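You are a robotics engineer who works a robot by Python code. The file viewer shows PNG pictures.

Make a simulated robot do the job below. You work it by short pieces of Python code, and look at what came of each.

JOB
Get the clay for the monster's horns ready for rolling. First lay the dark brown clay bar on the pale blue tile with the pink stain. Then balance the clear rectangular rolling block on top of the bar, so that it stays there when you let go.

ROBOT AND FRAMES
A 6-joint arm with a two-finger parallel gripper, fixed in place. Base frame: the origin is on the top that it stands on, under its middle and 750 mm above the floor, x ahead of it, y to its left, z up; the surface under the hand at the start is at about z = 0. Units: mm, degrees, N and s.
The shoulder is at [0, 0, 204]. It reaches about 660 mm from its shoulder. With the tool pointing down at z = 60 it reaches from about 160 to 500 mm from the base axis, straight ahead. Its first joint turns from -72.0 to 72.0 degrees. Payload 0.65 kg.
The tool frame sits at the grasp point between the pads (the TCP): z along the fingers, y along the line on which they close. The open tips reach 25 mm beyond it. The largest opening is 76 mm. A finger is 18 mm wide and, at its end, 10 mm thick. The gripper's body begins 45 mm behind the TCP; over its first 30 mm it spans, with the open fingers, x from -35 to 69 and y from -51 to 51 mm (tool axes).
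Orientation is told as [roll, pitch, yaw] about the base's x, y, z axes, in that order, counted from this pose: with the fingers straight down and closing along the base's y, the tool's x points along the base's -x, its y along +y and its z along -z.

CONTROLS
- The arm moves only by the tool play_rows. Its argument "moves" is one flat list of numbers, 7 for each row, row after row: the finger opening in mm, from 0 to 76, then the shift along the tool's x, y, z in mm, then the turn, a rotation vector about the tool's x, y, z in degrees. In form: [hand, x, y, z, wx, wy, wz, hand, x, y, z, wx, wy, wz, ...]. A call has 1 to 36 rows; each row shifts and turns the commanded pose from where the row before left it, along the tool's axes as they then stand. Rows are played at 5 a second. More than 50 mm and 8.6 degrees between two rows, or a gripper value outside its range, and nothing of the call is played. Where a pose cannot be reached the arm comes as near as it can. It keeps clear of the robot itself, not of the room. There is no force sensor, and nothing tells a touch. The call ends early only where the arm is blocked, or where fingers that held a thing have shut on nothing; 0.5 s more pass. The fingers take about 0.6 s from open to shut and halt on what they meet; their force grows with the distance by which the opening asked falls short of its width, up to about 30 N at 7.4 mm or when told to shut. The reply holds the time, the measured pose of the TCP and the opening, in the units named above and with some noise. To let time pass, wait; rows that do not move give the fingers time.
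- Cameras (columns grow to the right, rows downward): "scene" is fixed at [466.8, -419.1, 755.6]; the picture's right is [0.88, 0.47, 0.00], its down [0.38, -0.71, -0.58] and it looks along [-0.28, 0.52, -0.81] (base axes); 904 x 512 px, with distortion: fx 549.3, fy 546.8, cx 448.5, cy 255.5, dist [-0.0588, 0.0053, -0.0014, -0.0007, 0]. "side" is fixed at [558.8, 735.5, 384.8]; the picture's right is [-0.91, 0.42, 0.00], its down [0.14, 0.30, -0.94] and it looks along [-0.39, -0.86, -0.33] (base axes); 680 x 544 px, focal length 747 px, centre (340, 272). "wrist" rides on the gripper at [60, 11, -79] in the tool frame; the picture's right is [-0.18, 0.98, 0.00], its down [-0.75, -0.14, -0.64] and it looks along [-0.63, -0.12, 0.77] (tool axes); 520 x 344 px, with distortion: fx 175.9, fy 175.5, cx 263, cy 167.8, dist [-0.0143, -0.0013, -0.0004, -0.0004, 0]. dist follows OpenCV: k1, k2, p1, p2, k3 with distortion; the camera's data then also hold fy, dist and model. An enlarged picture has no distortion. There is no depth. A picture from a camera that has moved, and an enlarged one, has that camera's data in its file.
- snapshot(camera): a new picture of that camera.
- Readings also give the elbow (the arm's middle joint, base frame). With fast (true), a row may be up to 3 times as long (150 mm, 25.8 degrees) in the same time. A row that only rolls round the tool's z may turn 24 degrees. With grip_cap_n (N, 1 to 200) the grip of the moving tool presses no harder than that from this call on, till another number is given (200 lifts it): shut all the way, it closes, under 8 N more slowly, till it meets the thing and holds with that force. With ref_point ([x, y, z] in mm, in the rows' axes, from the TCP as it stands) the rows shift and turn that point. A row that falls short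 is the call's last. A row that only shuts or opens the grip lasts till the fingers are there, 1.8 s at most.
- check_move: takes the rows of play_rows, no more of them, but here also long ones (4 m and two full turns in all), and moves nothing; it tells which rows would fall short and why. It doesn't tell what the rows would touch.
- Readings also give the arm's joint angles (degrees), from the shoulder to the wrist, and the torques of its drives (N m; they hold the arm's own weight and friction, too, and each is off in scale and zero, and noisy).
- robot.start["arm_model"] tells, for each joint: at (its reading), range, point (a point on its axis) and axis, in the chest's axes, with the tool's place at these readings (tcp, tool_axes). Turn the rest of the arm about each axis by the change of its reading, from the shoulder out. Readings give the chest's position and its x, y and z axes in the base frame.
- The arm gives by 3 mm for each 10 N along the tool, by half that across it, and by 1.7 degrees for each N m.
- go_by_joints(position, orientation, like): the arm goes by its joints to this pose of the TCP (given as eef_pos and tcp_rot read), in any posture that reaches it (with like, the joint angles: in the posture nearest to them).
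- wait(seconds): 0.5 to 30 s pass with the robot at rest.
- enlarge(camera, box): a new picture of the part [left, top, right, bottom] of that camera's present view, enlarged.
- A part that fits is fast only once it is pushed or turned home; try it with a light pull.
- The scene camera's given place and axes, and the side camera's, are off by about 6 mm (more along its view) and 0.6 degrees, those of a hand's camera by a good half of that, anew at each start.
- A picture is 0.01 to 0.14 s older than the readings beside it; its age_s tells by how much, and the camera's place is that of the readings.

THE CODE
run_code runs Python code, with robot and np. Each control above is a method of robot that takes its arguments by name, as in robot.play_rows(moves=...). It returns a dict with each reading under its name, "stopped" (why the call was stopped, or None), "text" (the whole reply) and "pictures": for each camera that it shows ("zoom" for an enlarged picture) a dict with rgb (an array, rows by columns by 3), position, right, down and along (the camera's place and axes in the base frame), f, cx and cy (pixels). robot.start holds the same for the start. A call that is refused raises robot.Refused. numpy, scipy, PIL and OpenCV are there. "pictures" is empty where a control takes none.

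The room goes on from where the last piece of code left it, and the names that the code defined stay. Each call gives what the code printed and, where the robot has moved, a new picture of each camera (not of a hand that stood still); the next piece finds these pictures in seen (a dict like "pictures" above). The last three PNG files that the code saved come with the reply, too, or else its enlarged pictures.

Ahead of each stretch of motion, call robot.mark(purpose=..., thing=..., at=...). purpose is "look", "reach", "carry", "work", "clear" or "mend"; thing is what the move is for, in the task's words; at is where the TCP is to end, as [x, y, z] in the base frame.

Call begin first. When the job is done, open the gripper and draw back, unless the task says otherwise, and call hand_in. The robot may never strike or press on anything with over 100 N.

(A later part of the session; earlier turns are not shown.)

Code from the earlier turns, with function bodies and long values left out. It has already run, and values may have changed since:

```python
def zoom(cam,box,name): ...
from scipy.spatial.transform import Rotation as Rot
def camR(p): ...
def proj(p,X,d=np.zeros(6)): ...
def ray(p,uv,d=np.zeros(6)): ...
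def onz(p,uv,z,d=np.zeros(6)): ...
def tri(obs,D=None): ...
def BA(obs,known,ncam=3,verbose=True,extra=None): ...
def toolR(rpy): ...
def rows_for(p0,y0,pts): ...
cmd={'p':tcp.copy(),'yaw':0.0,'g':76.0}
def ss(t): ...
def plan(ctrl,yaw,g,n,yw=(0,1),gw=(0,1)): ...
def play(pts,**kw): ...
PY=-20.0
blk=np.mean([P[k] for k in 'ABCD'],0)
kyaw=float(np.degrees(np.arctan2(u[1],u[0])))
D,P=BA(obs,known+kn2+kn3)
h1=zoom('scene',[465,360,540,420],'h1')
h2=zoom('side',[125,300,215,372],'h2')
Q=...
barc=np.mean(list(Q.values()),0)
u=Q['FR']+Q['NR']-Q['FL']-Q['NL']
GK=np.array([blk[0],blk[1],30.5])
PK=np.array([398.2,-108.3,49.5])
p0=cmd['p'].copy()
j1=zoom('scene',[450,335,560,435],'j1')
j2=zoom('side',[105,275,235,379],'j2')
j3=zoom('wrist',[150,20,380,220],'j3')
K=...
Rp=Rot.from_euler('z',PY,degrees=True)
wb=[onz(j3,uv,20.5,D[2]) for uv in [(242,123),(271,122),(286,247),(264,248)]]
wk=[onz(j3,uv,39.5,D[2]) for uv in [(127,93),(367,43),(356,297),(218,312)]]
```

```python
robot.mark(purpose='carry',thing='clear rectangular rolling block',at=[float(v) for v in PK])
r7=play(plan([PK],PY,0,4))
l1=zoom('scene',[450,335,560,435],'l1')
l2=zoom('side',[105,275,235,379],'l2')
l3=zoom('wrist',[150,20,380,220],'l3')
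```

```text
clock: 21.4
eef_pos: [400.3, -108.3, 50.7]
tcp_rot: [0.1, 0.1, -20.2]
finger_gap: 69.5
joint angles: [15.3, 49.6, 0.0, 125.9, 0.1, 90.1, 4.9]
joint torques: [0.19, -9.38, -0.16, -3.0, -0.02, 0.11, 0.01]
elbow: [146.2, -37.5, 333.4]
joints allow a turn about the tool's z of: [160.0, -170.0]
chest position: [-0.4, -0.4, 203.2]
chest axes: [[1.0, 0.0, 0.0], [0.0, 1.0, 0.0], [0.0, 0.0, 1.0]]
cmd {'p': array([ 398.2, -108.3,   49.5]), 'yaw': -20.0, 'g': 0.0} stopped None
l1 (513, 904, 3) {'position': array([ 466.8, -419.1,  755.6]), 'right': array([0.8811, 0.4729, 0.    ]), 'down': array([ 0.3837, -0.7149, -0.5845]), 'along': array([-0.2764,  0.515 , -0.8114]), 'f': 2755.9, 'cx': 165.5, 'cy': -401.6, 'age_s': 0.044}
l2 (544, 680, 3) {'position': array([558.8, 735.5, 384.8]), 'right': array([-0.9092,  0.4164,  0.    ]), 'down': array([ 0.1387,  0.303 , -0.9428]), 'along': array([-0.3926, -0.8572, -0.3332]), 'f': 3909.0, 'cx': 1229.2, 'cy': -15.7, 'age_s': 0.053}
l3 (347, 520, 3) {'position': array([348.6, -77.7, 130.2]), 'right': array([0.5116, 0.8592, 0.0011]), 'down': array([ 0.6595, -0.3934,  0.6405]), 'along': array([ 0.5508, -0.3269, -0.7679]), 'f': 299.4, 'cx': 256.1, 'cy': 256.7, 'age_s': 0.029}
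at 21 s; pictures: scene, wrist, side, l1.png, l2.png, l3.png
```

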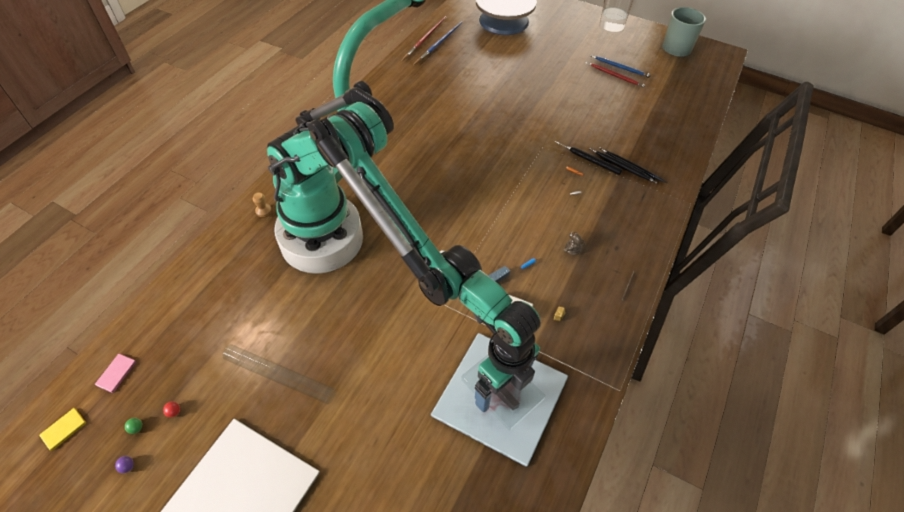

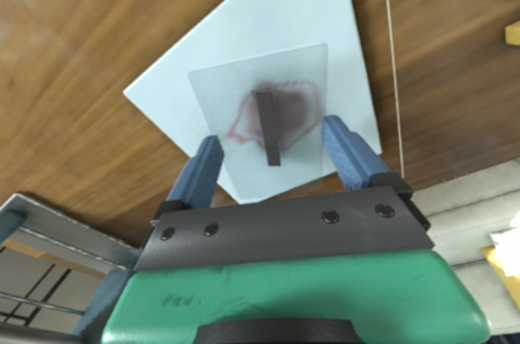

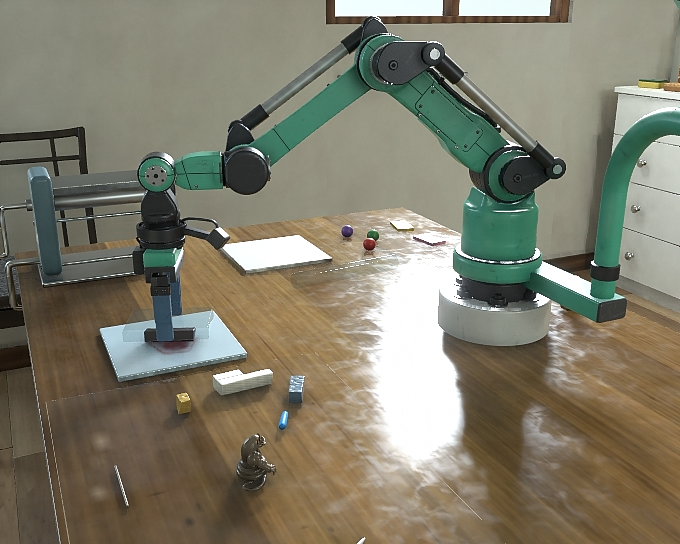

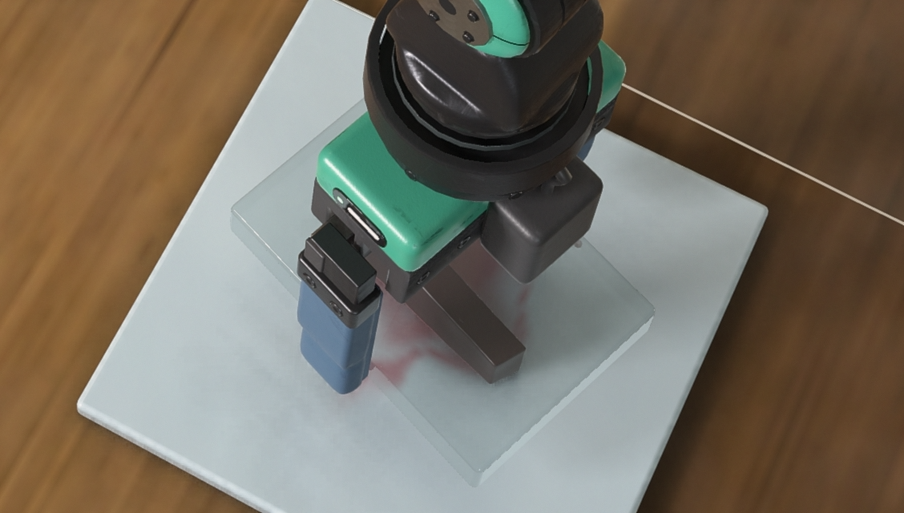

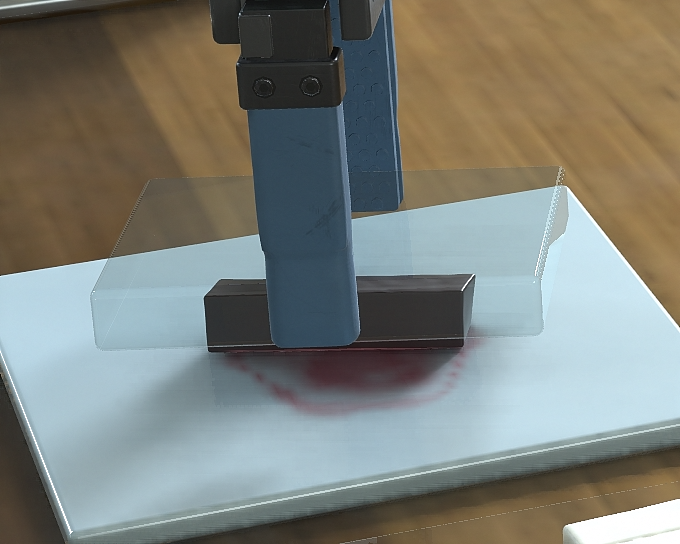

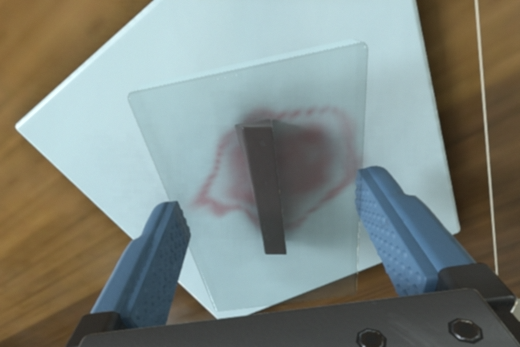

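```python
PK2=PK-[0,0,0.8]
robot.mark(purpose='carry',thing='clear rectangular rolling block',at=[float(v) for v in PK2])
r8=play([(PK2,PY,0)])
robot.mark(purpose='clear',thing='clear rectangular rolling block',at=[float(v) for v in PK2])
r9=play([(PK2,PY,76)])
m1=zoom('scene',[450,335,560,435],'m1')
m2=zoom('side',[105,275,235,379],'m2')
m3=zoom('wrist',[150,20,380,220],'m3')
```

```text
clock: 21.7
eef_pos: [400.3, -108.3, 50.7]
tcp_rot: [0.1, 0.1, -20.2]
finger_gap: 69.5
joint angles: [15.3, 49.6, 0.0, 125.9, 0.1, 90.1, 4.9]
joint torques: [0.16, -9.03, -0.21, -2.86, -0.04, 0.14, 0.0]
elbow: [146.2, -37.5, 333.4]
joints allow a turn about the tool's z of: [160.0, -170.0]
chest position: [-0.4, -0.4, 203.2]
chest axes: [[1.0, 0.0, 0.0], [0.0, 1.0, 0.0], [0.0, 0.0, 1.0]]
cmd {'p': array([ 398.2, -108.3,   48.7]), 'yaw': -20.0, 'g': 0} stopped None
clock: 22.5
eef_pos: [400.3, -108.5, 49.8]
tcp_rot: [0.1, 0.1, -20.2]
finger_gap: 75.7
joint angles: [15.3, 49.8, 0.0, 126.1, 0.1, 90.1, 4.9]
joint torques: [0.05, -8.72, -0.2, -2.71, -0.03, 0.13, 0.01]
elbow: [146.6, -40.3, 333.2]
joints allow a turn about the tool's z of: [160.0, -170.0]
chest position: [-0.4, -0.4, 203.2]
chest axes: [[1.0, 0.0, 0.0], [0.0, 1.0, 0.0], [0.0, 0.0, 1.0]]
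cmd {'p': array([ 398.2, -108.3,   48.7]), 'yaw': -20.0, 'g': 76} stopped None
m1 (513, 904, 3) {'position': array([ 466.8, -419.1,  755.6]), 'right': array([0.8811, 0.4729, 0.    ]), 'down': array([ 0.3837, -0.7149, -0.5845]), 'along': array([-0.2764,  0.515 , -0.8114]), 'f': 2755.9, 'cx': 165.5, 'cy': -401.6, 'age_s': 0.042}
m2 (544, 680, 3) {'position': array([558.8, 735.5, 384.8]), 'right': array([-0.9092,  0.4164,  0.    ]), 'down': array([ 0.1387,  0.303 , -0.9428]), 'along': array([-0.3926, -0.8572, -0.3332]), 'f': 3909.0, 'cx': 1229.2, 'cy': -15.7, 'age_s': 0.051}
m3 (347, 520, 3) {'position': array([346.8, -77. , 128.6]), 'right': array([0.5109, 0.8596, 0.0011]), 'down': array([ 0.6588, -0.3923,  0.642 ]), 'along': array([ 0.5523, -0.3273, -0.7667]), 'f': 299.4, 'cx': 256.1, 'cy': 256.7, 'age_s': 0.027}
at 23 s; pictures: scene, wrist, side, m1.png, m2.png, m3.png
```

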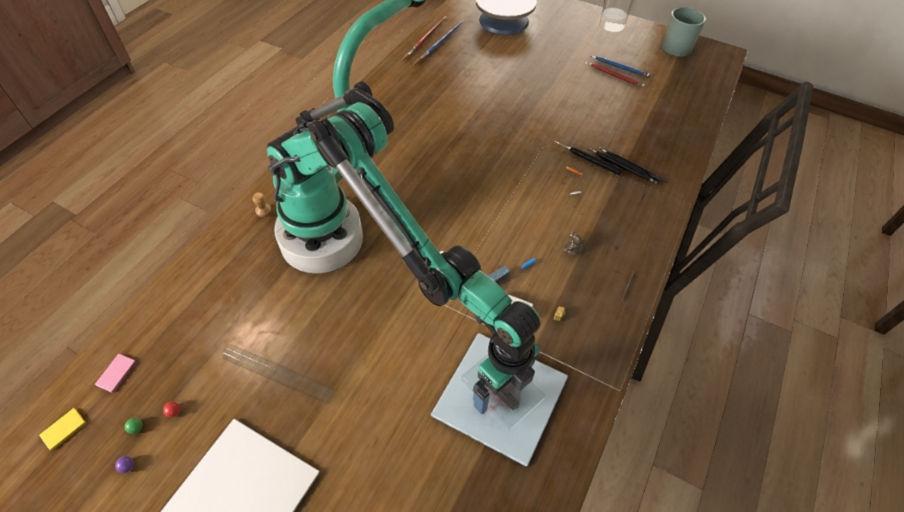

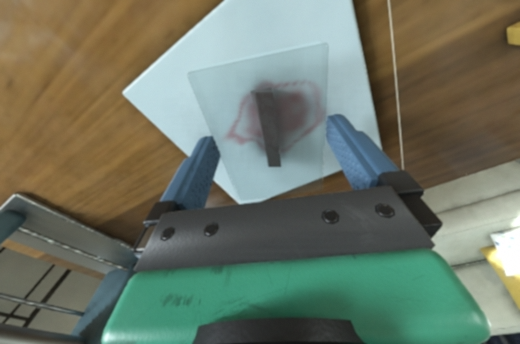

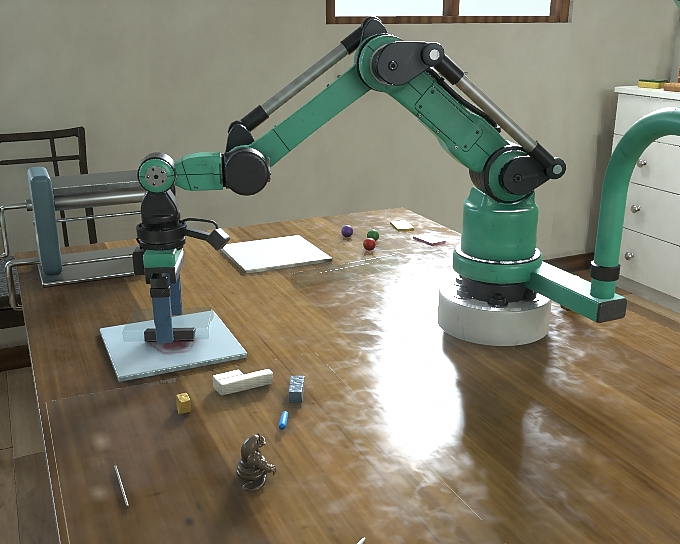

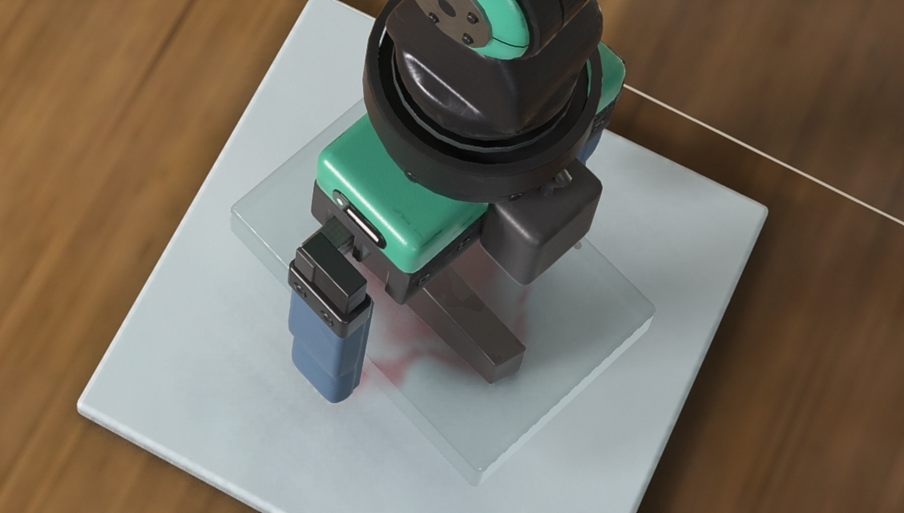

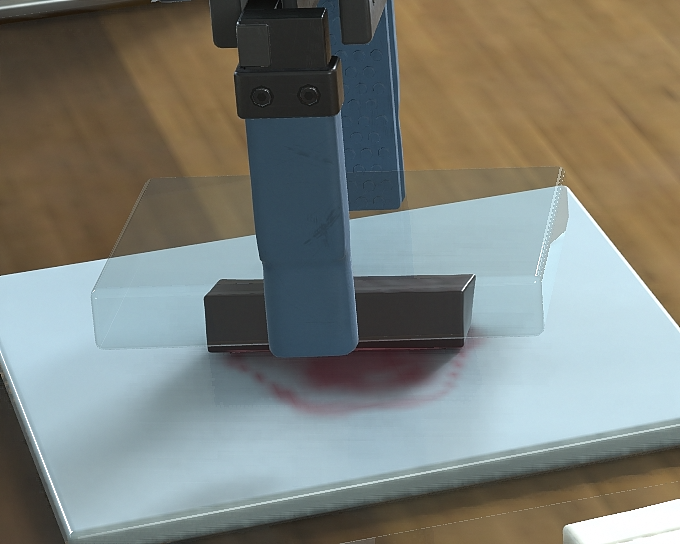

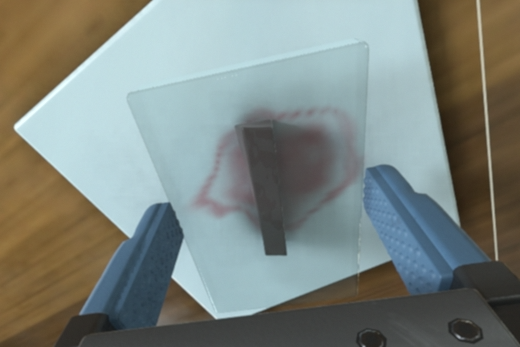

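```python
END=[398.2,-108.3,165.0]
robot.mark(purpose='clear',thing='clear rectangular rolling block',at=END)
r10=play(plan([END],PY,76,9))
n1=zoom('scene',[440,335,580,455],'n1')
n2=zoom('side',[105,275,235,379],'n2')
n3=zoom('side',[160,350,440,510],'n3')
```

```text
clock: 24.6
eef_pos: [398.0, -109.3, 166.1]
tcp_rot: [0.1, 0.1, -20.2]
finger_gap: 75.7
joint angles: [15.2, 35.6, 0.0, 100.1, 0.1, 90.1, 4.9]
joint torques: [0.16, -8.31, -0.18, -2.96, -0.03, 0.12, 0.01]
elbow: [113.7, -30.4, 367.3]
joints allow a turn about the tool's z of: [160.0, -170.0]
chest position: [-0.4, -0.4, 203.2]
chest axes: [[1.0, 0.0, 0.0], [0.0, 1.0, 0.0], [0.0, 0.0, 1.0]]
cmd {'p': array([ 398.2, -108.3,  165. ]), 'yaw': -20.0, 'g': 76.0} stopped None
n1 (513, 904, 3) {'position': array([ 466.8, -419.1,  755.6]), 'right': array([0.8811, 0.4729, 0.    ]), 'down': array([ 0.3837, -0.7149, -0.5845]), 'along': array([-0.2764,  0.515 , -0.8114]), 'f': 2287.9, 'cx': 192.1, 'cy': -333.4, 'age_s': 0.038}
n2 (544, 680, 3) {'position': array([558.8, 735.5, 384.8]), 'right': array([-0.9092,  0.4164,  0.    ]), 'down': array([ 0.1387,  0.303 , -0.9428]), 'along': array([-0.3926, -0.8572, -0.3332]), 'f': 3909.0, 'cx': 1229.2, 'cy': -15.7, 'age_s': 0.047}
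n3 (544, 680, 3) {'position': array([558.8, 735.5, 384.8]), 'right': array([-0.9092,  0.4164,  0.    ]), 'down': array([ 0.1387,  0.303 , -0.9428]), 'along': array([-0.3926, -0.8572, -0.3332]), 'f': 1814.9, 'cx': 437.1, 'cy': -111.7, 'age_s': 0.047}
at 25 s; pictures: scene, wrist, side, n1.png, n2.png, n3.png
```

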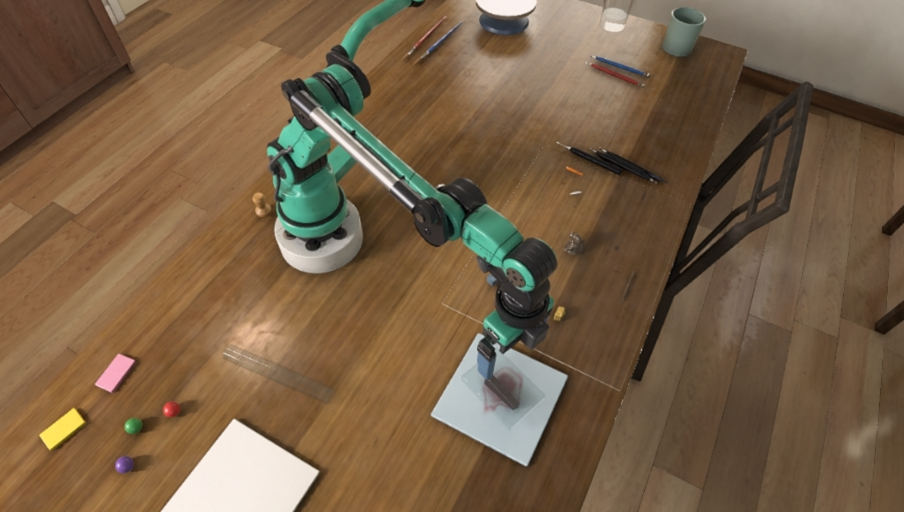

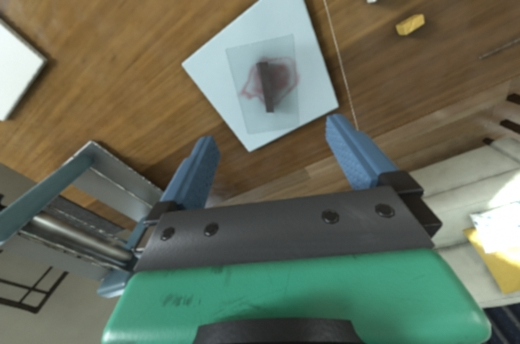

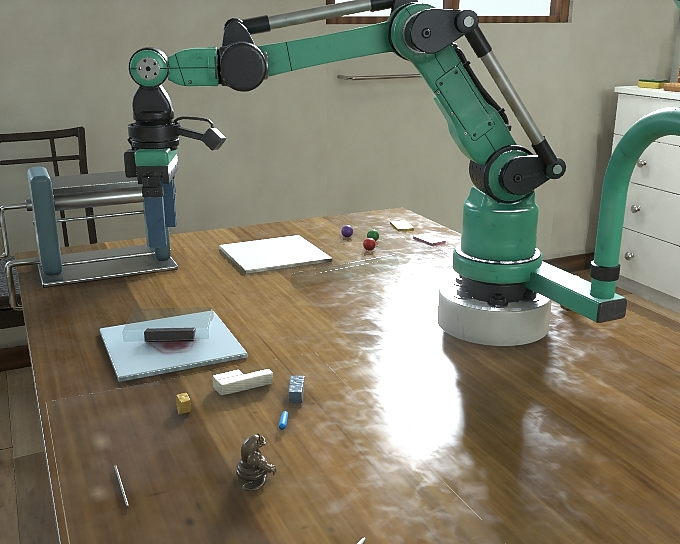

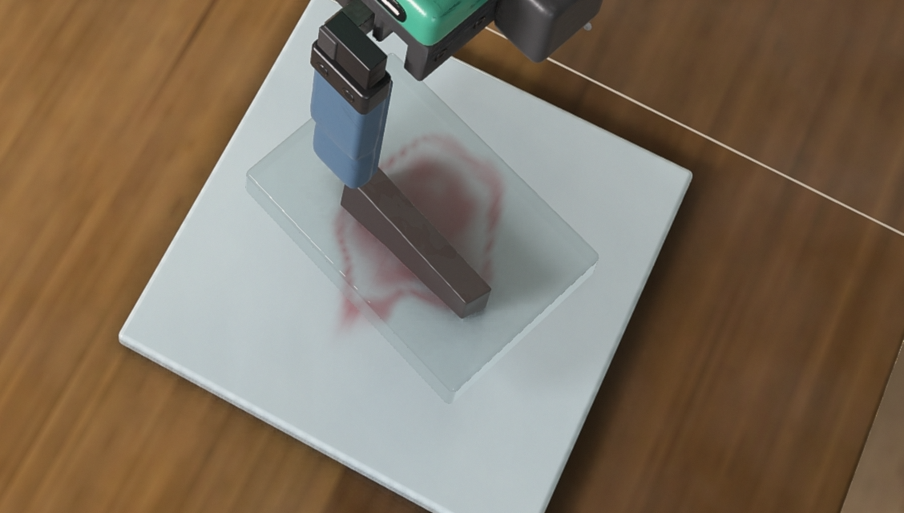

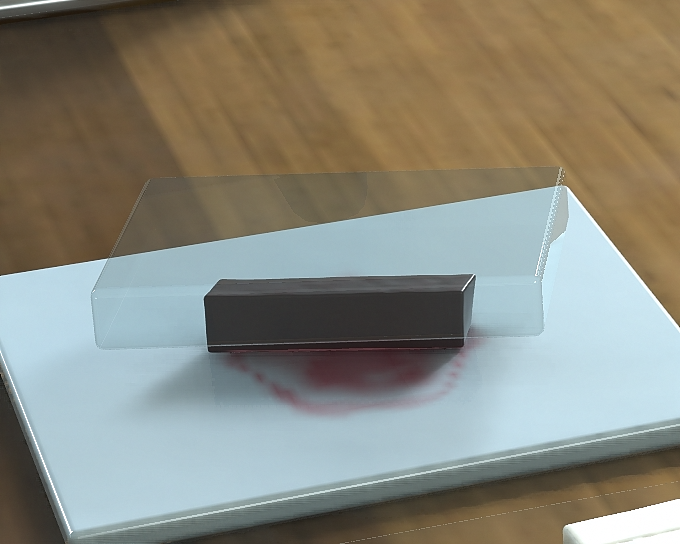

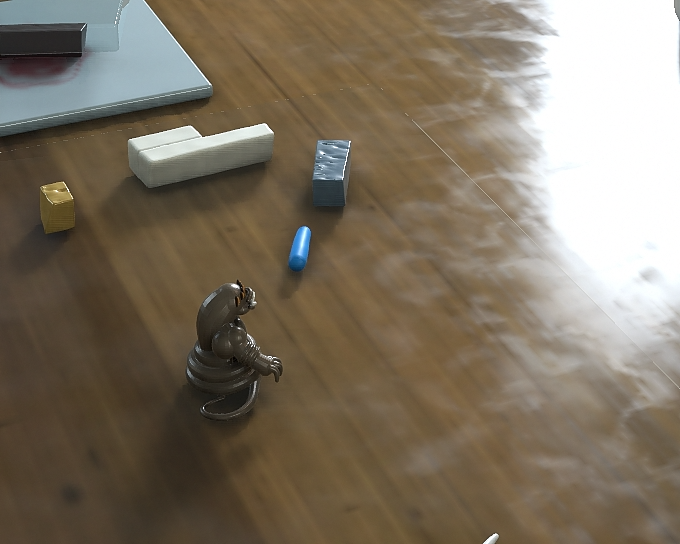

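Request:
hand_in()

```text
Handed in.
```

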